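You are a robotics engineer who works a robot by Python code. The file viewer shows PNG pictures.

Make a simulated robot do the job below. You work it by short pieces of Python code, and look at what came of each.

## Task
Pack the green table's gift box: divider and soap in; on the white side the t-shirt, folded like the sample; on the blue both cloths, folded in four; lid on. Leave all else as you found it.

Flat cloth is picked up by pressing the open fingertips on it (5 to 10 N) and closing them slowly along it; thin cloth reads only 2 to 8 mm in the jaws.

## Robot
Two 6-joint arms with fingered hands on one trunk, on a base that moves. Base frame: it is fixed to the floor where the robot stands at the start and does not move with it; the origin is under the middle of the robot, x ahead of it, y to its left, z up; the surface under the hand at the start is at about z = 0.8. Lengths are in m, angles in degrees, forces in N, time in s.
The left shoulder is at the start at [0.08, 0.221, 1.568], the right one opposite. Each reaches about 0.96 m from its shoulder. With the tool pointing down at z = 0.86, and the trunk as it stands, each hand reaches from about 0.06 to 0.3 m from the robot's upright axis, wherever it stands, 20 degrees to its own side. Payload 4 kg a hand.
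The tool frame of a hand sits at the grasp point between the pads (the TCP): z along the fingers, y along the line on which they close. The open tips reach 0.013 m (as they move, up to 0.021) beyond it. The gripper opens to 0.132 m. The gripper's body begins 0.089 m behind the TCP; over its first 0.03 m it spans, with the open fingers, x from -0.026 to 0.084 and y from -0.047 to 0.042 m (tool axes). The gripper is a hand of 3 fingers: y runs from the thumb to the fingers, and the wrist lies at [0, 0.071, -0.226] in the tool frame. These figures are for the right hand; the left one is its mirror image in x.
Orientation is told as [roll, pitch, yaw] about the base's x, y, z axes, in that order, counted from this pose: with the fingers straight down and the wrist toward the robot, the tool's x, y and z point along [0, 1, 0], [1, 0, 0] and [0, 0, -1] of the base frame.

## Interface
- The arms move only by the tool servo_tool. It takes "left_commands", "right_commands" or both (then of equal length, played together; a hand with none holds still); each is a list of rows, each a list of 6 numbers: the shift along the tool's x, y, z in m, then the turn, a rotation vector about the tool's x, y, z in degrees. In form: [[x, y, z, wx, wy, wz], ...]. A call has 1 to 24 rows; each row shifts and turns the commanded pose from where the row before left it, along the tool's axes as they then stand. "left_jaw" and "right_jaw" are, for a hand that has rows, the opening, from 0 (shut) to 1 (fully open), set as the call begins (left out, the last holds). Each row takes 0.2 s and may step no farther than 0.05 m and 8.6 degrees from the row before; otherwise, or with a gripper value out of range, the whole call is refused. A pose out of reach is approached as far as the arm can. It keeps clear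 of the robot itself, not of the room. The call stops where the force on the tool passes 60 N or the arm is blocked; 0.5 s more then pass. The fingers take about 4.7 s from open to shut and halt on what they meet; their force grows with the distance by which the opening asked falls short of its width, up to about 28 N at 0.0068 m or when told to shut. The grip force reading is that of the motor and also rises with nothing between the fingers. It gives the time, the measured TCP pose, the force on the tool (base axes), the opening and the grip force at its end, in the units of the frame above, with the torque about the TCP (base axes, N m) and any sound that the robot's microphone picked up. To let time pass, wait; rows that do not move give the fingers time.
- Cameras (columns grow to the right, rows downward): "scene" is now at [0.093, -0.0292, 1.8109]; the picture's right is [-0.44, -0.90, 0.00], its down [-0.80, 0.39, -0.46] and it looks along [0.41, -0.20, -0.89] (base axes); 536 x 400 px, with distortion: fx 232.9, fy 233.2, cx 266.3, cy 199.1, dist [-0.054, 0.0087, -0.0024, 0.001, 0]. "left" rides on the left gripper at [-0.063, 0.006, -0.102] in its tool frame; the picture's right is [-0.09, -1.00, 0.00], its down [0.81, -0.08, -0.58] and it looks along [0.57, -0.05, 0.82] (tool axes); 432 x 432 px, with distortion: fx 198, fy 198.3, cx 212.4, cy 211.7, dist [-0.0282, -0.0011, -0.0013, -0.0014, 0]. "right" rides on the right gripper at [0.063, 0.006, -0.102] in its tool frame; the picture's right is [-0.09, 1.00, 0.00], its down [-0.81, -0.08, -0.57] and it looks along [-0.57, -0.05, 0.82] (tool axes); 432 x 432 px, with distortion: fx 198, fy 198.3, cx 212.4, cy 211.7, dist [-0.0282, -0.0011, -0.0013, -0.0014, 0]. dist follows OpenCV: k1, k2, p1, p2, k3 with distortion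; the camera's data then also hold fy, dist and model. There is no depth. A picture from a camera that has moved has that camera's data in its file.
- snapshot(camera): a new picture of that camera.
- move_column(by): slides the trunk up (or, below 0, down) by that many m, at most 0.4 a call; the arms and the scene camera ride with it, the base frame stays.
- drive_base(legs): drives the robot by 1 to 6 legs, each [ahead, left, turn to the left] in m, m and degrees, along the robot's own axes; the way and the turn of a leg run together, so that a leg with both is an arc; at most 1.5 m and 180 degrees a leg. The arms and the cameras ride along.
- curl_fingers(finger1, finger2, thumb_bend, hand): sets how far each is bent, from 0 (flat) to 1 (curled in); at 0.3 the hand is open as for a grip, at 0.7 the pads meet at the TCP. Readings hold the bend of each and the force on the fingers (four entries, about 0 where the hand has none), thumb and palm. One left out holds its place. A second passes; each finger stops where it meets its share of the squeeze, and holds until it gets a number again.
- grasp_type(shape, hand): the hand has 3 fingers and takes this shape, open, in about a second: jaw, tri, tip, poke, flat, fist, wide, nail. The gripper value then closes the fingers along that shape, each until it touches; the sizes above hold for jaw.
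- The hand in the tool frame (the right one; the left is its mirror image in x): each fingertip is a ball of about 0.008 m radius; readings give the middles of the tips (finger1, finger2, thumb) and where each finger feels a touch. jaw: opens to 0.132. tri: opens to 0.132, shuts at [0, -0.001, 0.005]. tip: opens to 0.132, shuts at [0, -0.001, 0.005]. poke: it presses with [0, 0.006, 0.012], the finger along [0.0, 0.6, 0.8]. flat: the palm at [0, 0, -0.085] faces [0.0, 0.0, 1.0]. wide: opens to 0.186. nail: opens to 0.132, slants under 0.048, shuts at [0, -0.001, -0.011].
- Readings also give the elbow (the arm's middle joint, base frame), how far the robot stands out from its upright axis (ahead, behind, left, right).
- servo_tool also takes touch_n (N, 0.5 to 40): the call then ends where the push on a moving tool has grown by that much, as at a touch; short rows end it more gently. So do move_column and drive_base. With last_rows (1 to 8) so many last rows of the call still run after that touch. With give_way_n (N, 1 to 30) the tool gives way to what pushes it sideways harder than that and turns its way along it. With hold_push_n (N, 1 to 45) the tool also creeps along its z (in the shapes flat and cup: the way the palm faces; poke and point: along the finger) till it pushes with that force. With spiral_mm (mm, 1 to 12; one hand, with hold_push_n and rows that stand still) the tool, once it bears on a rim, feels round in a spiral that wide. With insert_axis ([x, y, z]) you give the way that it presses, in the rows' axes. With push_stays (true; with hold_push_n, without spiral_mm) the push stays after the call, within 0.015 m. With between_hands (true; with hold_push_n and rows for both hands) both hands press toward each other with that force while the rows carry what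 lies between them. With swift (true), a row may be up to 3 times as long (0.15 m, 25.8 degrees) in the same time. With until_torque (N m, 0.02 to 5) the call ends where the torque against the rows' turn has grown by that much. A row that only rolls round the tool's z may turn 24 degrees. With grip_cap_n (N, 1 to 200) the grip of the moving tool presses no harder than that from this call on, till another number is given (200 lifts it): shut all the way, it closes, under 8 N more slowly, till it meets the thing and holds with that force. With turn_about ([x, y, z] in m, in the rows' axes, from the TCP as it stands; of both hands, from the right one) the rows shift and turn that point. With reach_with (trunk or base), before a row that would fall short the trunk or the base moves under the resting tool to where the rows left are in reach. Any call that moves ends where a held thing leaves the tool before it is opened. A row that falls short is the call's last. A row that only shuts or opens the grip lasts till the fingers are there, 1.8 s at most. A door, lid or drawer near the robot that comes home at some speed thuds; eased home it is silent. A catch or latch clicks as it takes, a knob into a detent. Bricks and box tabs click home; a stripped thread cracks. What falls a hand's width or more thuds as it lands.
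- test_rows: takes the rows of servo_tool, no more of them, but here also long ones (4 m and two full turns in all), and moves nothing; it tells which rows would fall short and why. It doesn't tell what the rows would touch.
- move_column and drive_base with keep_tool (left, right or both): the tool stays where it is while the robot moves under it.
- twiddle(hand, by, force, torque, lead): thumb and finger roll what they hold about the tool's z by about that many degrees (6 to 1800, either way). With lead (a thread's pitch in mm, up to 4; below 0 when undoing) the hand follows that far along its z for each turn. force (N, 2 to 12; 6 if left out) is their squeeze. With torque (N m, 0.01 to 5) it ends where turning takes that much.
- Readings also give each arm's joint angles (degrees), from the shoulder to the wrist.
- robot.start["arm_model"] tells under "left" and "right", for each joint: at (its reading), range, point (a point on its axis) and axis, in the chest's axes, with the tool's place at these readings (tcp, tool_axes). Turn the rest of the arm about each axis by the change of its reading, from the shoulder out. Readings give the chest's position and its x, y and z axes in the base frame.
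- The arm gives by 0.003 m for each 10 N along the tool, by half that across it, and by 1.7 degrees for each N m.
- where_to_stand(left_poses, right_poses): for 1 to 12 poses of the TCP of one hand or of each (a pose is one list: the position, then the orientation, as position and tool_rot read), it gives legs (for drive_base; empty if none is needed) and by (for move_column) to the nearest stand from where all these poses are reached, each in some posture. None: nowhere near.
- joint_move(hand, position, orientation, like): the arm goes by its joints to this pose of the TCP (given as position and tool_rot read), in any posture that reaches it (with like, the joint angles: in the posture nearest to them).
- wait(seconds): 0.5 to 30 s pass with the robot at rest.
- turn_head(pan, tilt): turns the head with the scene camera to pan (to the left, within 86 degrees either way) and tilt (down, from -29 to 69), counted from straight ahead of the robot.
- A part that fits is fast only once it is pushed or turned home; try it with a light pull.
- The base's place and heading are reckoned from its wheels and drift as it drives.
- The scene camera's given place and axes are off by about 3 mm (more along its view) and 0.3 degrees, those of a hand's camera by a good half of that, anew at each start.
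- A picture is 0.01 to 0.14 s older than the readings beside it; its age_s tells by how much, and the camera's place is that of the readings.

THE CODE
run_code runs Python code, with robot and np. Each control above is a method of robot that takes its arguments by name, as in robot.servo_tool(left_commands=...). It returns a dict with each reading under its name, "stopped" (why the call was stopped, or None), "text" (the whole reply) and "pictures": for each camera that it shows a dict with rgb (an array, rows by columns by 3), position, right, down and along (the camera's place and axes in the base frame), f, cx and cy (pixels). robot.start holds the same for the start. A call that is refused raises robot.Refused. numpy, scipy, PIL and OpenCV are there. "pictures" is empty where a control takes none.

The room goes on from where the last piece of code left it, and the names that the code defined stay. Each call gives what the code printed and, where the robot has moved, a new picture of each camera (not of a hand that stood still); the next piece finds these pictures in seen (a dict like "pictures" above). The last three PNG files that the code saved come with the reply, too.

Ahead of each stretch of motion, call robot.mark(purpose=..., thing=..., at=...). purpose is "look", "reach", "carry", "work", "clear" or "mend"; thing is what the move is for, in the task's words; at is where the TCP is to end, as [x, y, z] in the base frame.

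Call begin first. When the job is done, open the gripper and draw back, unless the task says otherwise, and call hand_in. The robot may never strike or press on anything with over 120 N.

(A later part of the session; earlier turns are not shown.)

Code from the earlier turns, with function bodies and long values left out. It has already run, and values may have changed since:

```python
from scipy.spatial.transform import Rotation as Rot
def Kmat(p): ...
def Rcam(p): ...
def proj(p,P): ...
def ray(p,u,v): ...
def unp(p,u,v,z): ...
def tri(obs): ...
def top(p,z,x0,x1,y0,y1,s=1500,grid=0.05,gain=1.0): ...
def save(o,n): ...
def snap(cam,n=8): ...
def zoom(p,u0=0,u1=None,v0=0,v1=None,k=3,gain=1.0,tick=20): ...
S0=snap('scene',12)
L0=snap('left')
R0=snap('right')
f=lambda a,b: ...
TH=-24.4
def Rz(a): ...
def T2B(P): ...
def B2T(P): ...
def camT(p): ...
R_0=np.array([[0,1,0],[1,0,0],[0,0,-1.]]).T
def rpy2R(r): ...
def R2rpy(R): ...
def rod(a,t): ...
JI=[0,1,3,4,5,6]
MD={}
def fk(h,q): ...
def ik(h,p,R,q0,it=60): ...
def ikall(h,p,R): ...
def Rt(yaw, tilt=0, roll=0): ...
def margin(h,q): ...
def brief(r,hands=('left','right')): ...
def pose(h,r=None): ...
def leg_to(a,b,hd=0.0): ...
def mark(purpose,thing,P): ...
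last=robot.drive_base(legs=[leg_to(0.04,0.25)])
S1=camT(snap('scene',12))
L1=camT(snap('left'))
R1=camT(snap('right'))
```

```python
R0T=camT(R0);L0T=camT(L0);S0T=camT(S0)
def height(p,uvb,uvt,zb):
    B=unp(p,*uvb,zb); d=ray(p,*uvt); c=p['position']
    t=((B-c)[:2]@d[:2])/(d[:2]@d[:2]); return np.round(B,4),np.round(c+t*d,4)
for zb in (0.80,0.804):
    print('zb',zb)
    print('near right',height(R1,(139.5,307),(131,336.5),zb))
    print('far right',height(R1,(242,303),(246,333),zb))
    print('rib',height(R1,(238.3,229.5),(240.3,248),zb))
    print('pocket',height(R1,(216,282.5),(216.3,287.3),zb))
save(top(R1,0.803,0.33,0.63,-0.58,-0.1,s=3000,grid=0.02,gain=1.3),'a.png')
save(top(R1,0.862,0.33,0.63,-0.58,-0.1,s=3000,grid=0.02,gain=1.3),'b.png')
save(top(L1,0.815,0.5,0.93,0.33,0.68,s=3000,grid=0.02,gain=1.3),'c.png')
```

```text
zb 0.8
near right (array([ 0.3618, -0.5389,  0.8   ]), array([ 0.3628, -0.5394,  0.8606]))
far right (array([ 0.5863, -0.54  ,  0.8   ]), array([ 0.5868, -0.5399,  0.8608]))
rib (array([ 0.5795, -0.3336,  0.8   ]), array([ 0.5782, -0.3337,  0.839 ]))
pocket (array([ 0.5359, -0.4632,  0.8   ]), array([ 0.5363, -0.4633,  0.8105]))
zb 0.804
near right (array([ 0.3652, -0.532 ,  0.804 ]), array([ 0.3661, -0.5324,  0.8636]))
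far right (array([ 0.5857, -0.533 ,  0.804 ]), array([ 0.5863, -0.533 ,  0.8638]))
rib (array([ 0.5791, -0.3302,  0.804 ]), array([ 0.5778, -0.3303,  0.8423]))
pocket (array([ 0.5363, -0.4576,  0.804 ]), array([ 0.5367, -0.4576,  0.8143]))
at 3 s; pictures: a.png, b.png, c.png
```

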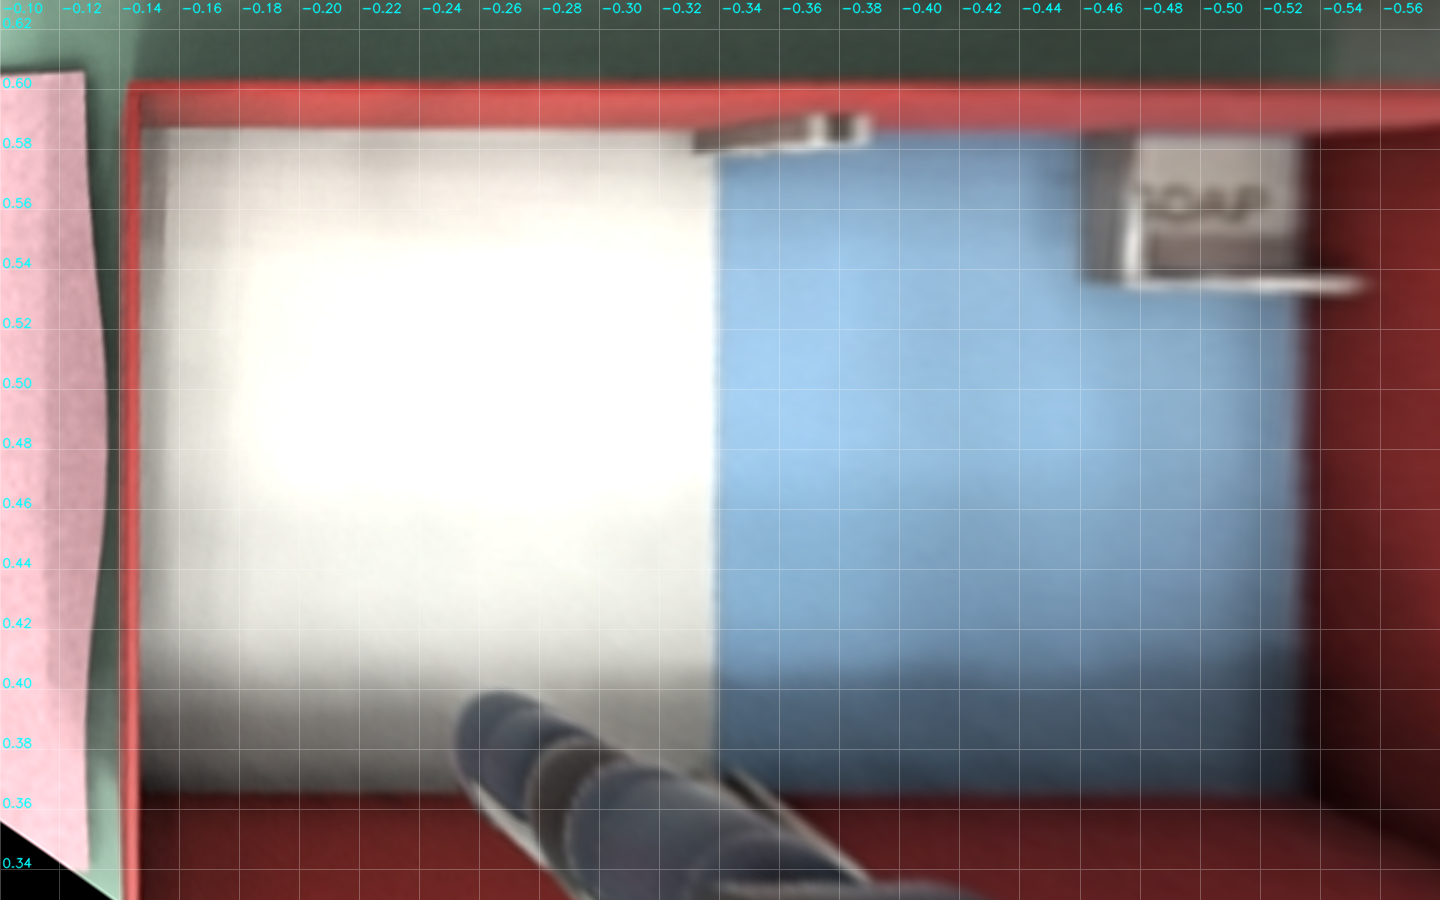

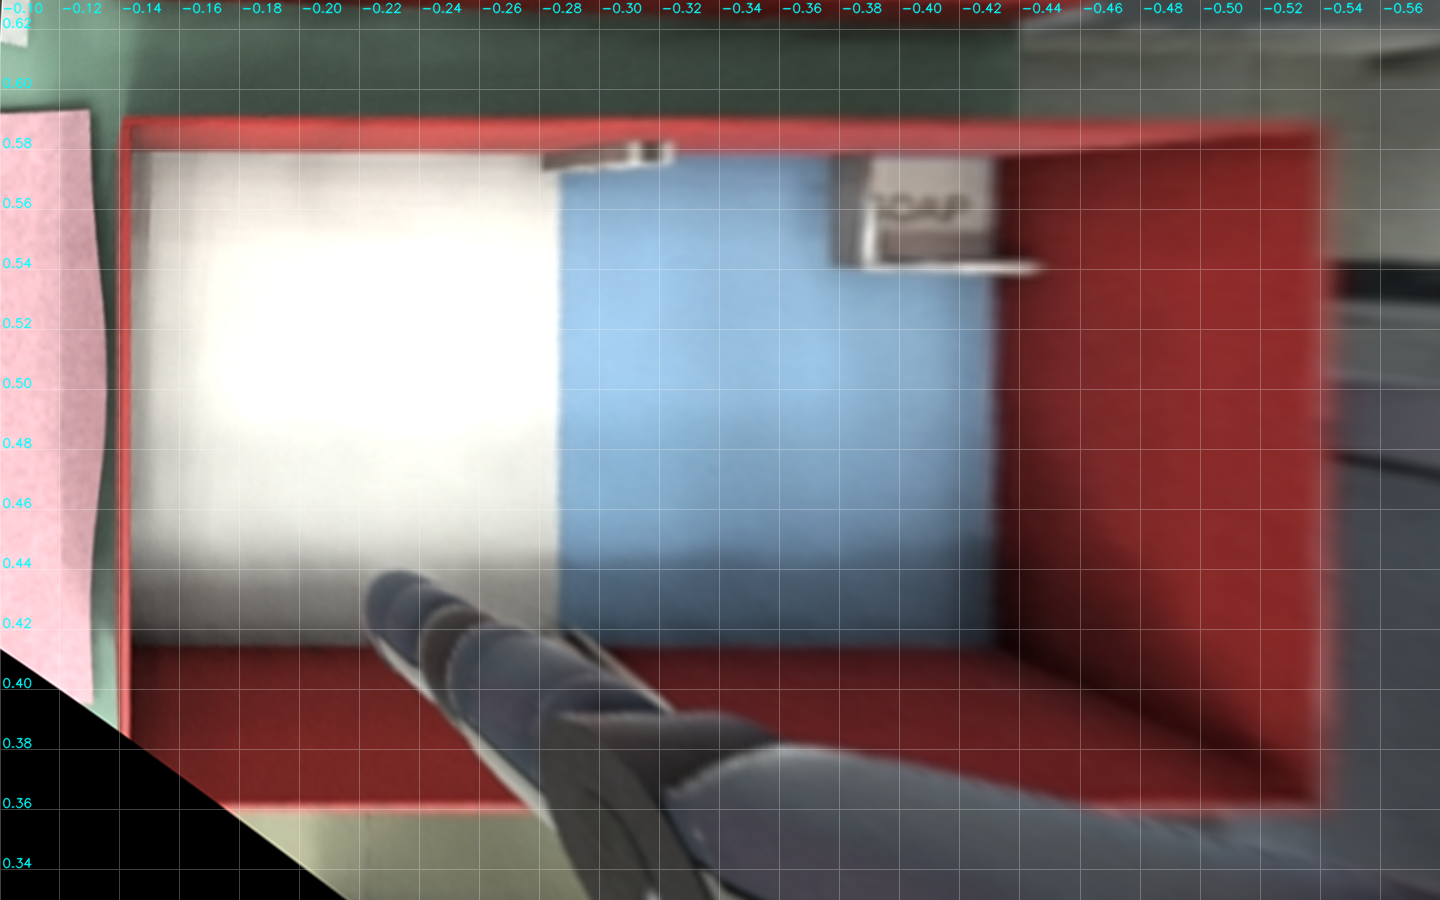

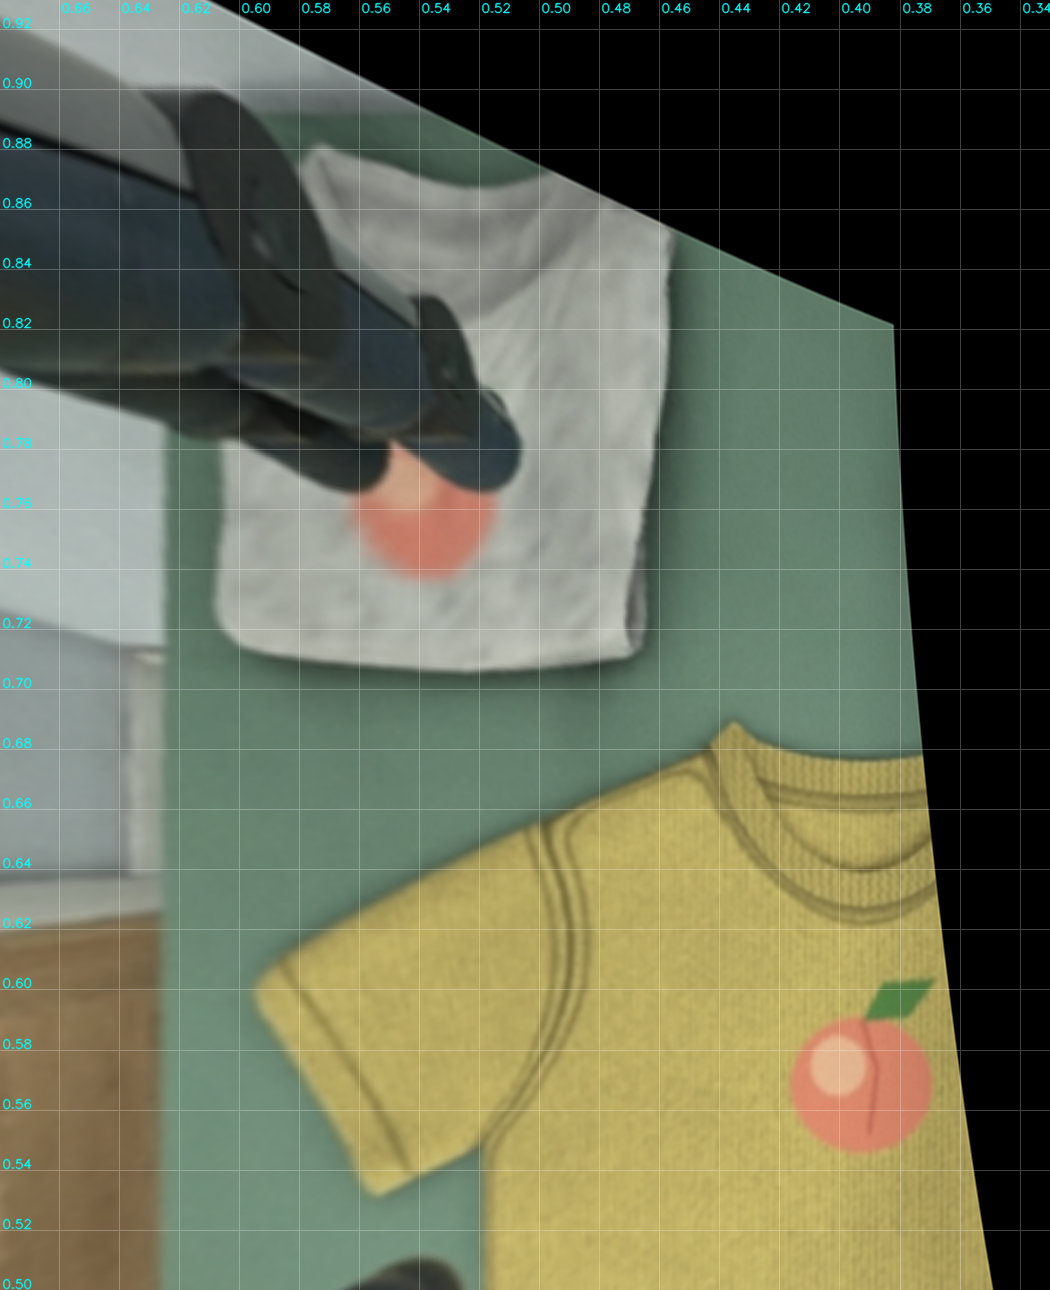

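```python
from scipy.interpolate import CubicSpline, PchipInterpolator
from scipy.spatial.transform import Slerp
CMD={}
def cur(h):
    return pose(h)
def dense(h,wps,start=None,N=400):
    # wps: list of (pos,R); smooth curve through them, parameter 0..1 with equal share per waypoint span by cost
    p0,R0_=start or cur(h)
    Ps=[p0]+[np.array(w[0],float) for w in wps]; Rs=[R0_]
    for w in wps: Rs.append(Rs[-1] if w[1] is None else w[1])
    return np.array(Ps),Rot.from_matrix(np.array(Rs))
def plan(W,step=0.035,ang=7.0,n=None,starts={},ease=True,lin=False):
    # W: {hand: [(pos,R),...]} equal number of waypoints; returns {hand:[(p,R)...]} incl. start
    D={h:dense(h,w,starts.get(h)) for h,w in W.items()}
    cost=np.max([np.maximum(np.linalg.norm(np.diff(P,axis=0),axis=1)/step,np.degrees((R[1:]*R[:-1].inv()).magnitude())/ang) for P,R in D.values()],0)
    s=np.r_[0,np.cumsum(np.maximum(cost,0.05))]
    n=n or max(1,int(np.ceil(s[-1]*1.03+(1 if ease and s[-1]>2 else 0))))
    w=np.ones(n)
    if ease and n>=4: w[0]=w[-1]=0.5
    t=np.r_[0,np.cumsum(w)]/w.sum()*s[-1]; t[-1]=s[-1]
    out={}
    for h,(P,R) in D.items():
        pp=np.stack([np.interp(t,s,P[:,i]) for i in range(3)],1) if (lin or len(P)<3) else PchipInterpolator(s,P)(t)
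        out[h]=list(zip(pp,Slerp(s,R)(t).as_matrix()))
    return out
def rows(tr):
    o=[]
    for (p,R),(p2,R2) in zip(tr[:-1],tr[1:]):
        o.append([float(v) for v in np.r_[R.T@(p2-p),Rot.from_matrix(R.T@R2).as_rotvec(degrees=True)]])
    return o
def chest(r=None):
    r=r or last
    return B2T(r['chest position']),Rz(-TH)@np.array(r['chest axes']).T
def check(TR,ch=None,q0s={},verbose=True):
    cp,cR=ch or chest(); res={}
    for h,tr in TR.items():
        q=q0s.get(h,np.array(last[h+'_joint angles'])[JI]); ms=[];dq=[];es=[];Ps=[]
        for p,R in tr:
            q2,e=ik(h,cR.T@(p-cp),cR.T@R,q); ms.append(margin(h,q2));dq.append(np.abs(q2-q).max());es.append(e);q=q2
            Ps.append(fk(h,q)[2]@cR.T+cp)
        res[h]=(q,np.array(Ps))
        if verbose: print(h,'n',len(tr)-1,'min margin %.0f'%min(ms[1:]),'max dq %.0f'%max(dq[1:]),'max err %.4f'%max(es),'qend',np.round(q),'wrist',np.round(Ps[-1][4],3),'elbow',np.round(Ps[-1][2],3))
    return res
def test(TR):
    r=robot.test_rows(**{h+'_commands':rows(tr)[:24] for h,tr in TR.items()}); print(r['text'][:600])
def run(TR,jaw={},show=True,**kw):
    global last
    RW={h:rows(tr) for h,tr in TR.items()}; n=len(next(iter(RW.values())))
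    k=int(np.ceil(n/24)); m=int(np.ceil(n/k))
    for i in range(0,n,m):
        a={h+'_commands':RW[h][i:i+m] for h in RW}
        if i==0: a.update({h+'_jaw':float(v) for h,v in jaw.items()})
        last=robot.servo_tool(**a,**kw)
        if last['stopped']: break
    if show: brief(last,list(TR))
    return last
TR=plan({'left':[([0.69,0.33,1.11],Rt(83,15))],'right':[([0.67,0.15,1.13],Rt(-82,25))]},step=0.04,ang=7.5)
res=check(TR); test(TR)
cp,cR=chest(); ch=(cp-[0,0,0.167],cR)
check({'left':[(np.array([0.69,0.33,0.943]),Rt(83,15)),(np.array([0.766,0.328,0.815]),Rt(83,15))],'right':[(np.array([0.67,0.15,0.963]),Rt(-82,25)),(np.array([0.731,0.161,0.845]),Rt(-82,25))]},ch,{h:res[h][0] for h in res});
```

```text
left n 13 min margin 0 max dq 11 max err 0.0085 qend [ -9.  25.  86.  38. -94.  95.] wrist [0.64 0.4  1.33] elbow [0.31  0.449 1.243]
right n 13 min margin 0 max dq 12 max err 0.0928 qend [ -5.  16. 101.  38. -94.  89.] wrist [0.584 0.08  1.339] elbow [0.263 0.049 1.217]
left hand would fall short: row 3, 4, 5, 6, 7, 8, 9, 10, 11, 12 (row 3: joint 5 at its end (1 is at the shoulder); short by 0.007 m and 2.0 degrees; another posture of the arm reaches the last pose; with reach_with the robot looks for a place from which the rows are in reach)
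right hand would fall short: row 1, 2, 3, 4, 5, 6, 7, 8, 9, 10, 11, 12, 13 (row 1: joint 5 at its end (1 is at the shoulder); short by 0.015 m and 3.0 degrees; another posture of the arm reaches the last pose; with reach_with the robot looks for a place from which the rows are in reach)
left fingertips at the last pose, a
left n 1 min margin 36 max dq 48 max err 0.0000 qend [ -8.  40.  38.  41. -69.  73.] wrist [0.716 0.398 1.035] elbow [0.391 0.441 1.14 ]
right n 1 min margin 40 max dq 30 max err 0.0000 qend [ -6.  22.  71.  39. -75.  75.] wrist [0.645 0.091 1.054] elbow [0.303 0.054 1.069]
at 3 s; pictures: scene
```

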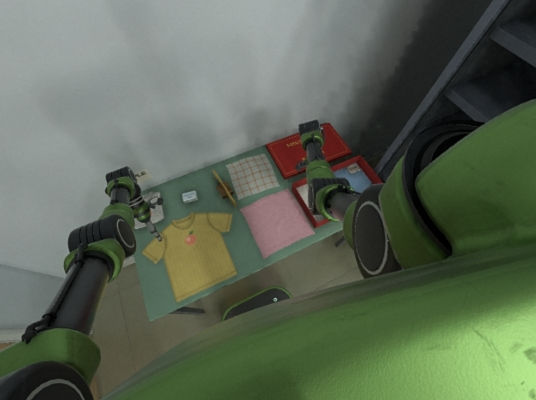

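```python
TR=plan({'left':[([0.66,0.43,0.945],Rt(25,12)),([0.70,0.335,0.965],Rt(83,15))],'right':[([0.60,-0.09,0.945],Rt(-22,20)),([0.68,0.15,0.975],Rt(-82,25))]},step=0.04,ang=7.5)
res=check(TR); test(TR)
```

```text
left n 14 min margin 6 max dq 11 max err 0.0013 qend [ -8.  25.  61.  40. -75.  79.] wrist [0.65  0.405 1.185] elbow [0.314 0.451 1.245]
right n 14 min margin 0 max dq 9 max err 0.0056 qend [ -5.  14.  77.  40. -73.  73.] wrist [0.594 0.08  1.184] elbow [0.252 0.047 1.213]
right hand would fall short: row 2, 3 (row 2: joint 5 at its end (1 is at the shoulder); short by 0.028 m and 7.0 degrees; another posture of the arm reaches the last pose; with reach_with the robot looks for a place from which the rows are in reach)
left fingertips at the last pose, as now bent (base frame): [[0.823, 0.075, 0.967], [0.804, 0.087, 0.961], [0.736, -0.047, 0.961]]
right fingertips at the last pose, as now bent (base frame): [[0.671, -0.217, 0.981], [0.65, -0.211, 0.971], [0.704, -0.072, 0.968]]
at 3 s; pictures: scene
```

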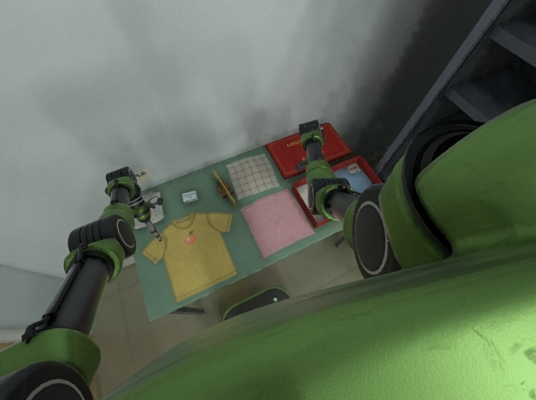

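```python
TR=plan({'left':[([0.65,0.465,0.933],Rt(6,7)),([0.665,0.42,0.945],Rt(30,13)),([0.70,0.335,0.965],Rt(83,15))],
         'right':[([0.575,-0.17,0.935],Rt(0,13)),([0.61,-0.07,0.948],Rt(-25,22)),([0.68,0.15,0.975],Rt(-82,25))]},step=0.04,ang=7.5)
res=check(TR)
r=robot.test_rows(**{h+'_commands':rows(tr) for h,tr in TR.items()}); print(r['text'][:300])
if 'fall short' not in r['text']:
    mark('reach','divider and soap',[0.68,0.15,0.975])
    run(TR,jaw={'left':0.7,'right':0.3})
    last=robot.move_column(by=-0.15,keep_tool='both'); brief(last)
    last=robot.turn_head(pan=0,tilt=58)
```

```text
left n 15 min margin 6 max dq 13 max err 0.0013 qend [ -8.  25.  61.  40. -75.  79.] wrist [0.65  0.405 1.185] elbow [0.314 0.451 1.245]
right n 15 min margin 1 max dq 9 max err 0.0000 qend [ -5.  14.  77.  40. -73.  73.] wrist [0.594 0.08  1.184] elbow [0.252 0.047 1.213]
every row is in reach
left fingertips at the last pose, as now bent (base frame): [[0.823, 0.075, 0.967], [0.804, 0.087, 0.961], [0.736, -0.047, 0.961]]
right fingertips at the last pose, as now bent (base frame): [[0.671, -0.217, 0.981], [0.65, -0.211, 0.971], [0.704, -0.072, 0.968]]
t 7.0 stopped None base [0.0431 0.2553] 0.5 chest z 1.5676
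  left [0.6978 0.3366 0.9663] [-14.8  -1.5  83.4] F [ 0.6  0.2 -0.9] Tq [-0.03  0.03 -0.02] open 0.0913 grip 0.1 ff [0.1, 0.0, 0.0, 0.1, 0.0, 0.0] q [-8.1, 24.1, 0.0, 63.4, 39.6, -76.1, 79.4]
  right [0.6791 0.1517 0.9761] [ 24.7  -3.5 -82.7] F [-0.4  0.4 -1.6] Tq [-0.03 -0.16 -0.04] open 0.0398 grip 0.1 ff [0.1, 0.0, 0.0, 0.0, 0.0, 0.0] q [-5.2, 13.2, 0.0, 79.0, 39.2, -73.9, 73.6]
   + left joints allow a turn about the tool's z of [270.0, -70.0]
   + right joints allow a turn about the tool's z of [70.0, -270.0]
t 10.1 stopped None base [0.0431 0.2553] 0.5 chest z 1.4175
  left [0.6976 0.3361 0.9675] [-14.8  -1.6  83.4] F [ 0.4  0.5 -0.6] Tq [-0.09  0.03 -0.04] open 0.0913 grip 0.0 ff [0.0, 0.1, 0.0, 0.0, 0.1, 0.1] q [-8.2, 25.6, 0.0, 86.5, 38.4, -95.3, 94.9]
  right [0.6789 0.1514 0.9765] [ 24.7  -3.5 -82.7] F [ 0.4  0.2 -1.2] Tq [ 0.02 -0.01  0.  ] open 0.0398 grip 0.0 ff [0.0, 0.1, 0.0, 0.0, 0.0, 0.1] q [-5.1, 16.5, 0.0, 100.0, 37.5, -93.0, 88.6]
at 11 s; pictures: scene, right, left
```

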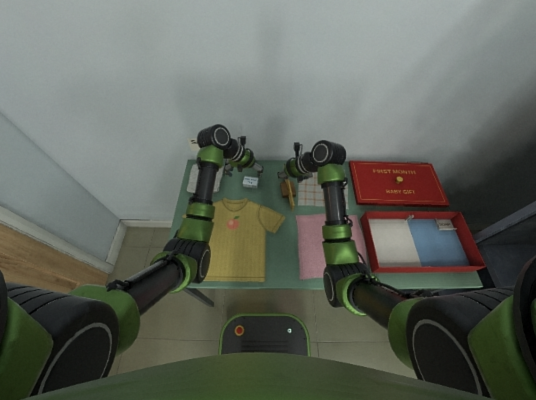

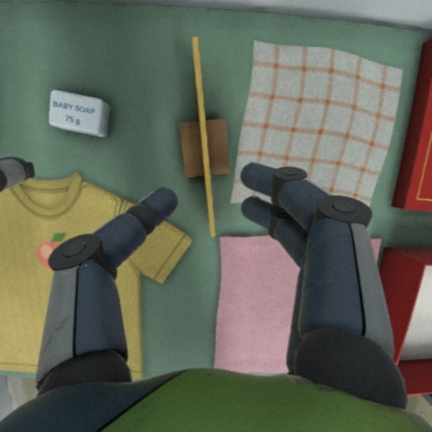

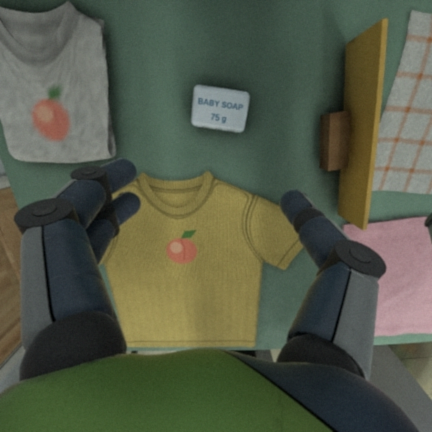

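```python
S2=camT(snap('scene',12));L2=camT(snap('left'));R2=camT(snap('right'))
save(zoom(R2,30,260,20,250,k=6,gain=1.3,tick=10),'a.png')
save(zoom(L2,175,405,5,235,k=6,gain=1.3,tick=10),'b.png')
save(zoom(S2,340,500,150,285,k=9,gain=1.4,tick=10),'c.png')
print(last['left_fingertips'],last['right_fingertips'],last['left_bend'],last['right_bend'])
```

```text
[[-0.0117, 0.0543, 0.0047], [0.0118, 0.0537, 0.0052], [0.0, -0.0554, 0.0045]] [[0.0131, 0.0284, 0.0051], [-0.0123, 0.0283, 0.0055], [0.0004, -0.0297, 0.0039]] [0.42, 0.42, 0.42] [0.58, 0.58, 0.58]
at 11 s; pictures: a.png, b.png, c.png
```

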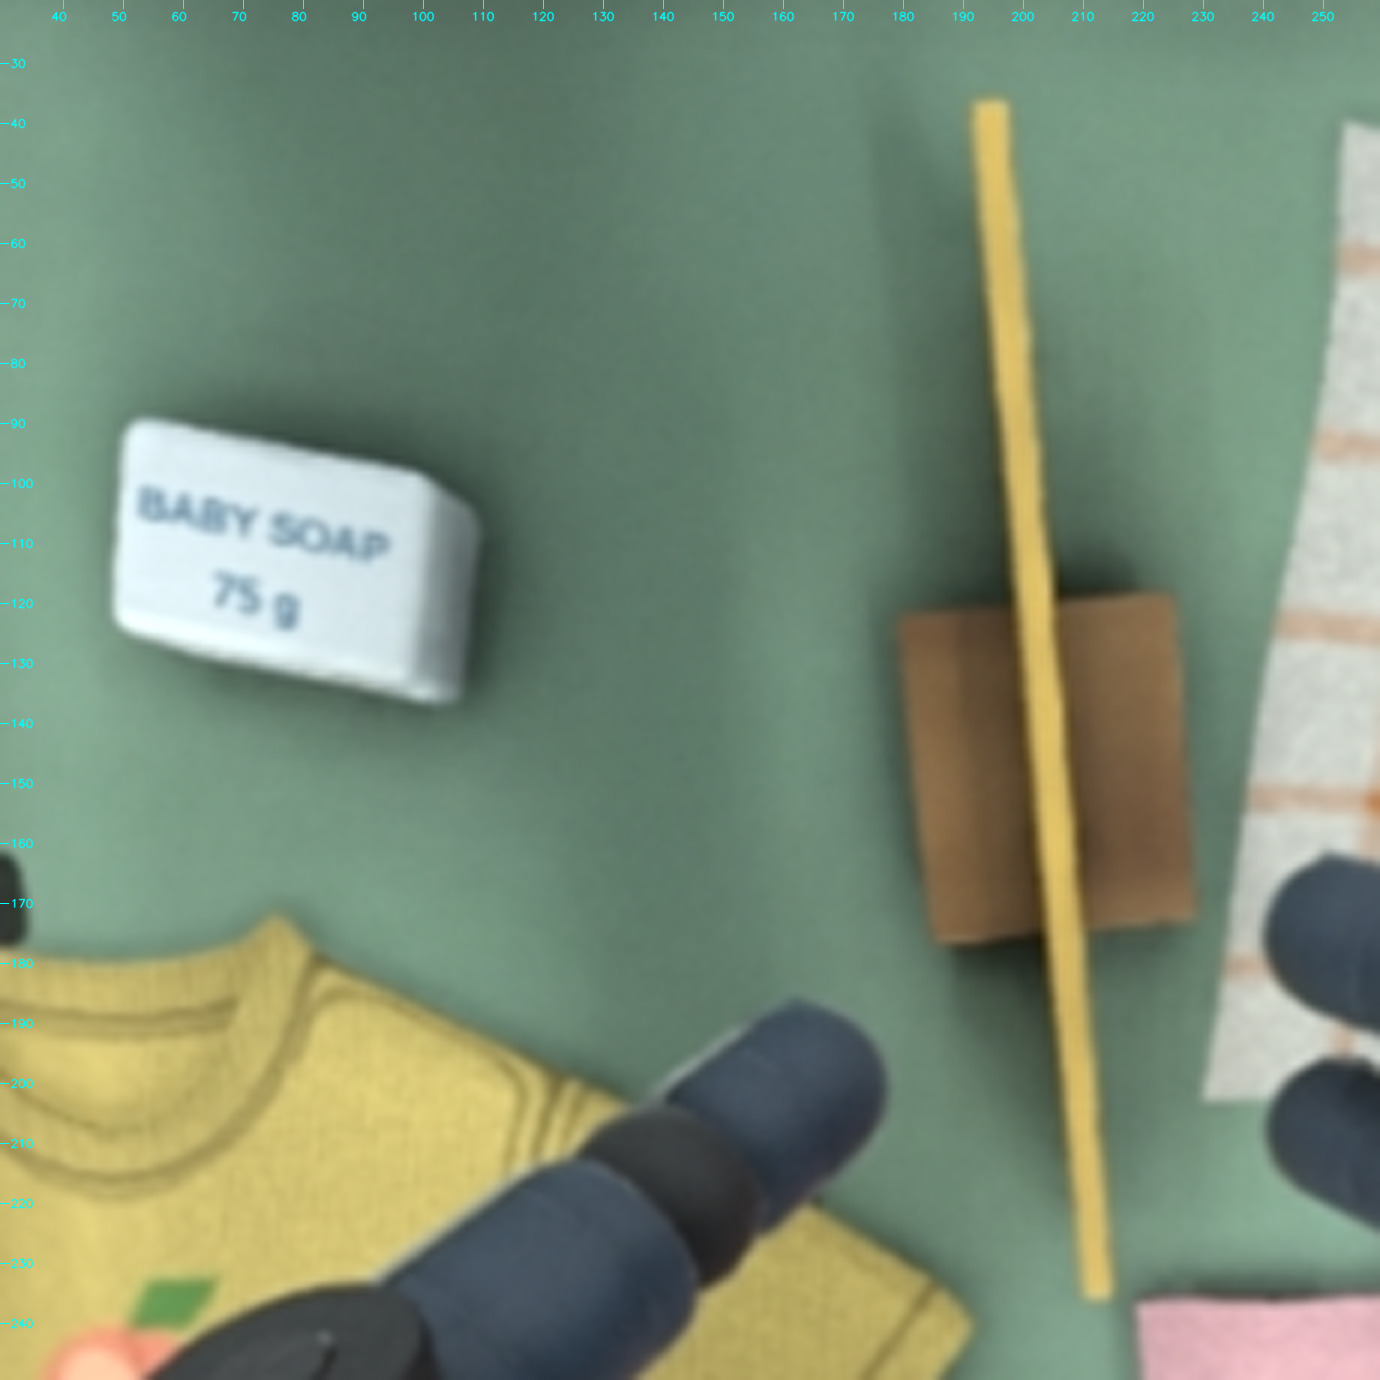

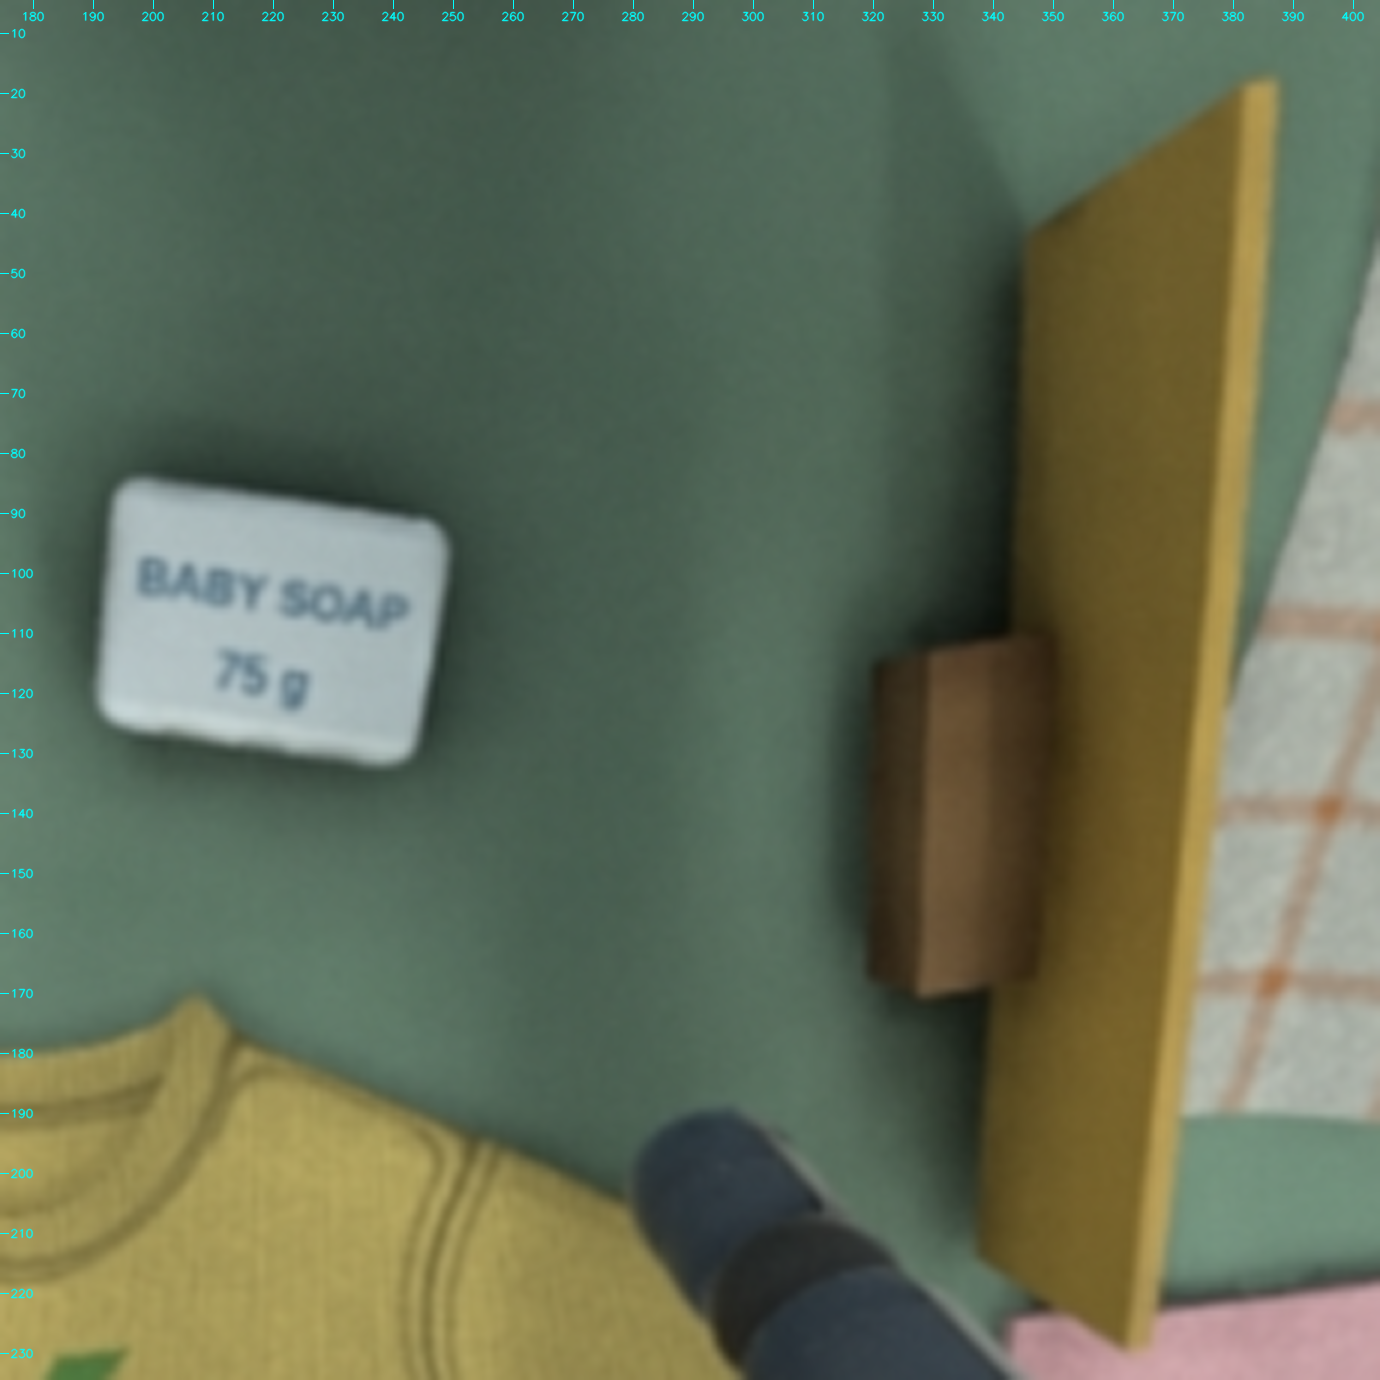

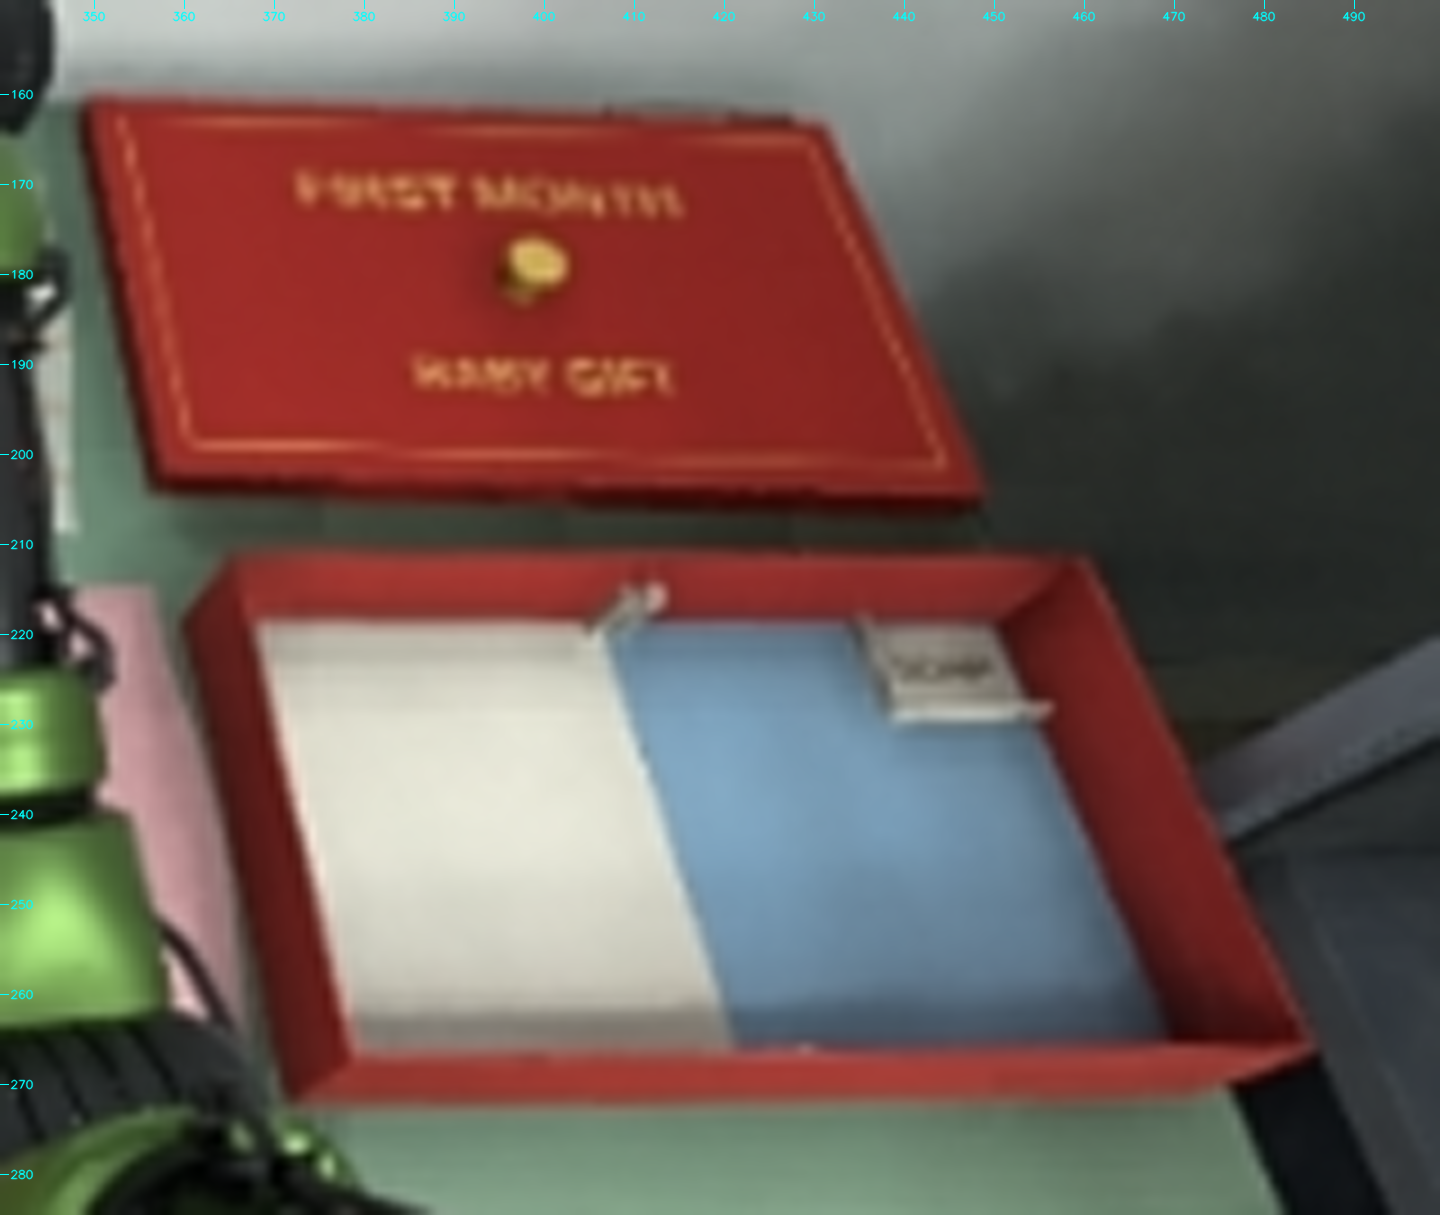

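```python
np.set_printoptions(precision=4,suppress=True,linewidth=160)
A,_=tri([(R2,194.7,36),(L2,384.6,17.7)]);B,e=tri([(R2,212.5,236),(L2,364.2,229.6)]);print(A,B,_,e,np.linalg.norm(A-B),(A+B)/2,np.degrees(np.arctan2(*(A-B)[[1,0]])))
print('thick',np.linalg.norm(unp(R2,191.8,36,A[2])-unp(R2,197.6,36,A[2])))
for uvt,uvb,P in [((381.8,18.3),(345.7,43.5),A),((362,229.6),(337.5,213.5),B)]:
    T=unp(L2,*uvt,P[2]);d=ray(L2,*uvb);c=L2['position'];t=((T-c)[:2]@d[:2])/(d[:2]@d[:2]);print('bottom',c+t*d)
print('stand',tri([(R2,179.3,121.7),(L2,329,113)]),tri([(R2,185.2,176.7),(L2,327.7,170.7)]))
print('collar',tri([(R2,75.5,172),(L2,207.3,170)]))
print('soap B',tri([(R2,54.5,103.3),(L2,199.8,100.7)]),'P',tri([(R2,92,111),(L2,239.7,106)]),'g',tri([(R2,77.3,120),(L2,223.5,118.7)]))
for uv in [(193.8,83.3),(250.3,91.5),(243,133.2),(190,125.5)]: print(unp(L2,*uv,0.822))
save(top(L2,0.822,0.72,0.82,0.27,0.39,s=8000,grid=0.01,gain=1.3),'a.png')
save(top(S2,0.0,-0.4,1.1,-1.3,0.7,s=600,grid=0.1,gain=2.2),'b.png')
save(top(L2,0.82,0.68,0.92,0.42,0.66,s=4000,grid=0.02,gain=1.5),'c.png')
```

```text
[0.8365 0.1749 0.8609] [0.6205 0.1464 0.8586] [np.float64(0.0018), np.float64(0.0018)] [np.float64(0.0003), np.float64(0.0003)] 0.21783914111172648 [0.7285 0.1606 0.8597] 7.535714765002141
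thick 0.006125265396267808
bottom [0.8341 0.1785 0.8064]
bottom [0.6219 0.1487 0.8036]
stand (array([0.7598, 0.1952, 0.8221]), [np.float64(0.0013), np.float64(0.0013)]) (array([0.6905, 0.186 , 0.8225]), [np.float64(0.0006), np.float64(0.0006)])
collar (array([0.6914, 0.3444, 0.8063]), [np.float64(0.0004), np.float64(0.0004)])
soap B (array([0.7737, 0.349 , 0.8318]), [np.float64(0.0008), np.float64(0.0008)]) P (array([0.7672, 0.3038, 0.8291]), [np.float64(0.0004), np.float64(0.0004)]) g (array([0.7549, 0.3224, 0.8303]), [np.float64(0.0011), np.float64(0.0011)])
[0.7924 0.3557 0.822 ]
[0.7826 0.291  0.822 ]
[0.7377 0.2985 0.822 ]
[0.748  0.3629 0.822 ]
at 11 s; pictures: a.png, b.png, c.png
```

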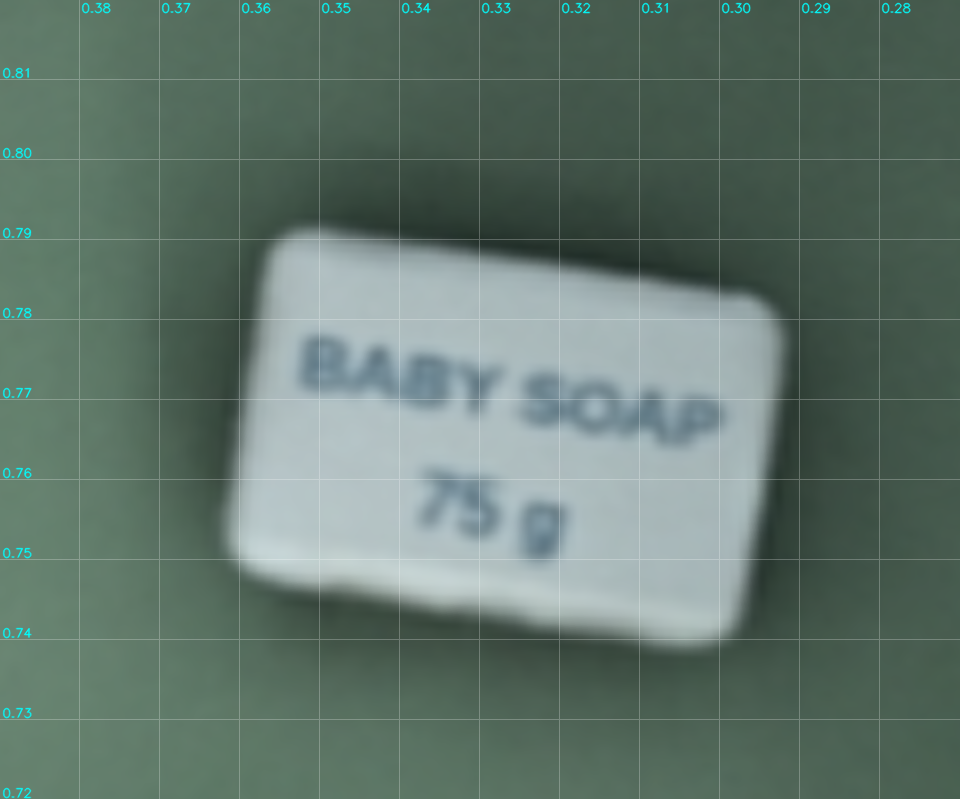

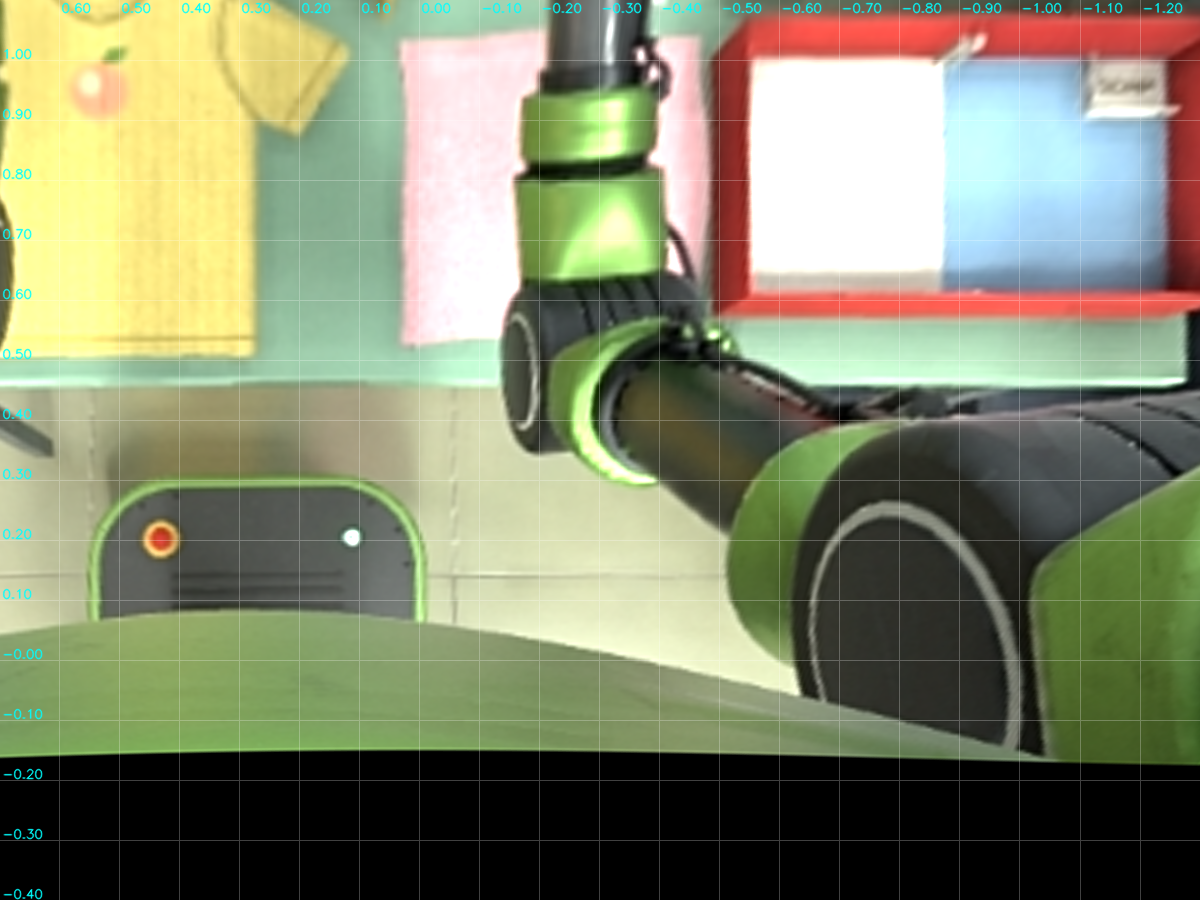

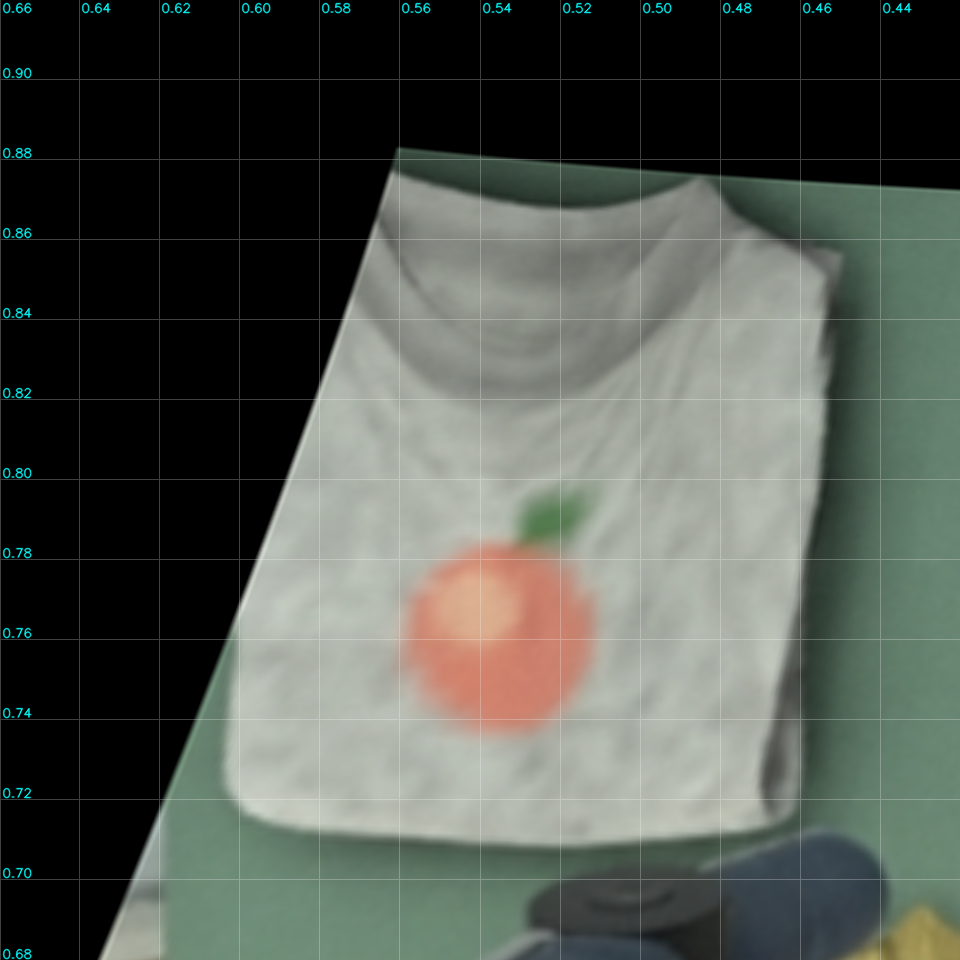

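```python
def toolcam(h):
    s=1 if h=='right' else -1
    p=dict(R2); p['position']=np.array([s*0.063,0.006,-0.102]); 
    Pt,Rr=pose(h); q={'right':R2,'left':L2}[h]
    for k in ['right','down','along']: p[k]=Rr.T@q[k]
    p['position']=Rr.T@(q['position']-Pt); return p
TC={h:toolcam(h) for h in ('left','right')}
def onx(h,u,v,x):
    p=TC[h];d=ray(p,u,v);return p['position']+d*(x-p['position'][0])/d[0]
print(TC['left']['position'],TC['right']['position'])
print('open .132 thumb PIP',onx('right',59.5,258,0.011),'finger PIP',onx('right',373,214,0.023),'DIP',onx('right',352,174,0.021),'MCP',onx('right',350,355,0.02))
print('open .091 thumb PIP',onx('left',359,258,-0.011),'finger PIP',onx('left',45,214,-0.023),'DIP',onx('left',91,174,-0.021))
print('open .040 thumb PIP',onx('right',76,251,0.011),'finger PIP',onx('right',344,209,0.023),'DIP',onx('right',288,174,0.021))
print('tips',proj(TC['right'],np.array(last['right_fingertips'])))
save(zoom(R2,0,432,140,432,k=3,gain=1.6),'a.png');save(zoom(L2,0,432,140,432,k=3,gain=1.6),'b.png')
save(top(S2,0.803,0.33,0.66,-0.6,-0.1,s=3000,grid=0.02,gain=1.3),'c.png')
```

```text
[-0.0628  0.0059 -0.1021] [ 0.063   0.0061 -0.1025]
open .132 thumb PIP [ 0.011  -0.0579 -0.0516] finger PIP [ 0.023   0.0529 -0.0532] DIP [ 0.021   0.065  -0.0213] MCP [ 0.02    0.027  -0.0892]
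open .091 thumb PIP [-0.011  -0.0553 -0.0516] finger PIP [-0.023   0.0542 -0.0535] DIP [-0.021   0.0569 -0.0204]
open .040 thumb PIP [ 0.011  -0.053  -0.0482] finger PIP [ 0.023   0.0458 -0.0495] DIP [ 0.021   0.0379 -0.0162]
tips [[258.5767 172.5484]
 [256.7667 208.1122]
 [165.3573 199.8621]]
at 11 s; pictures: a.png, b.png, c.png
```

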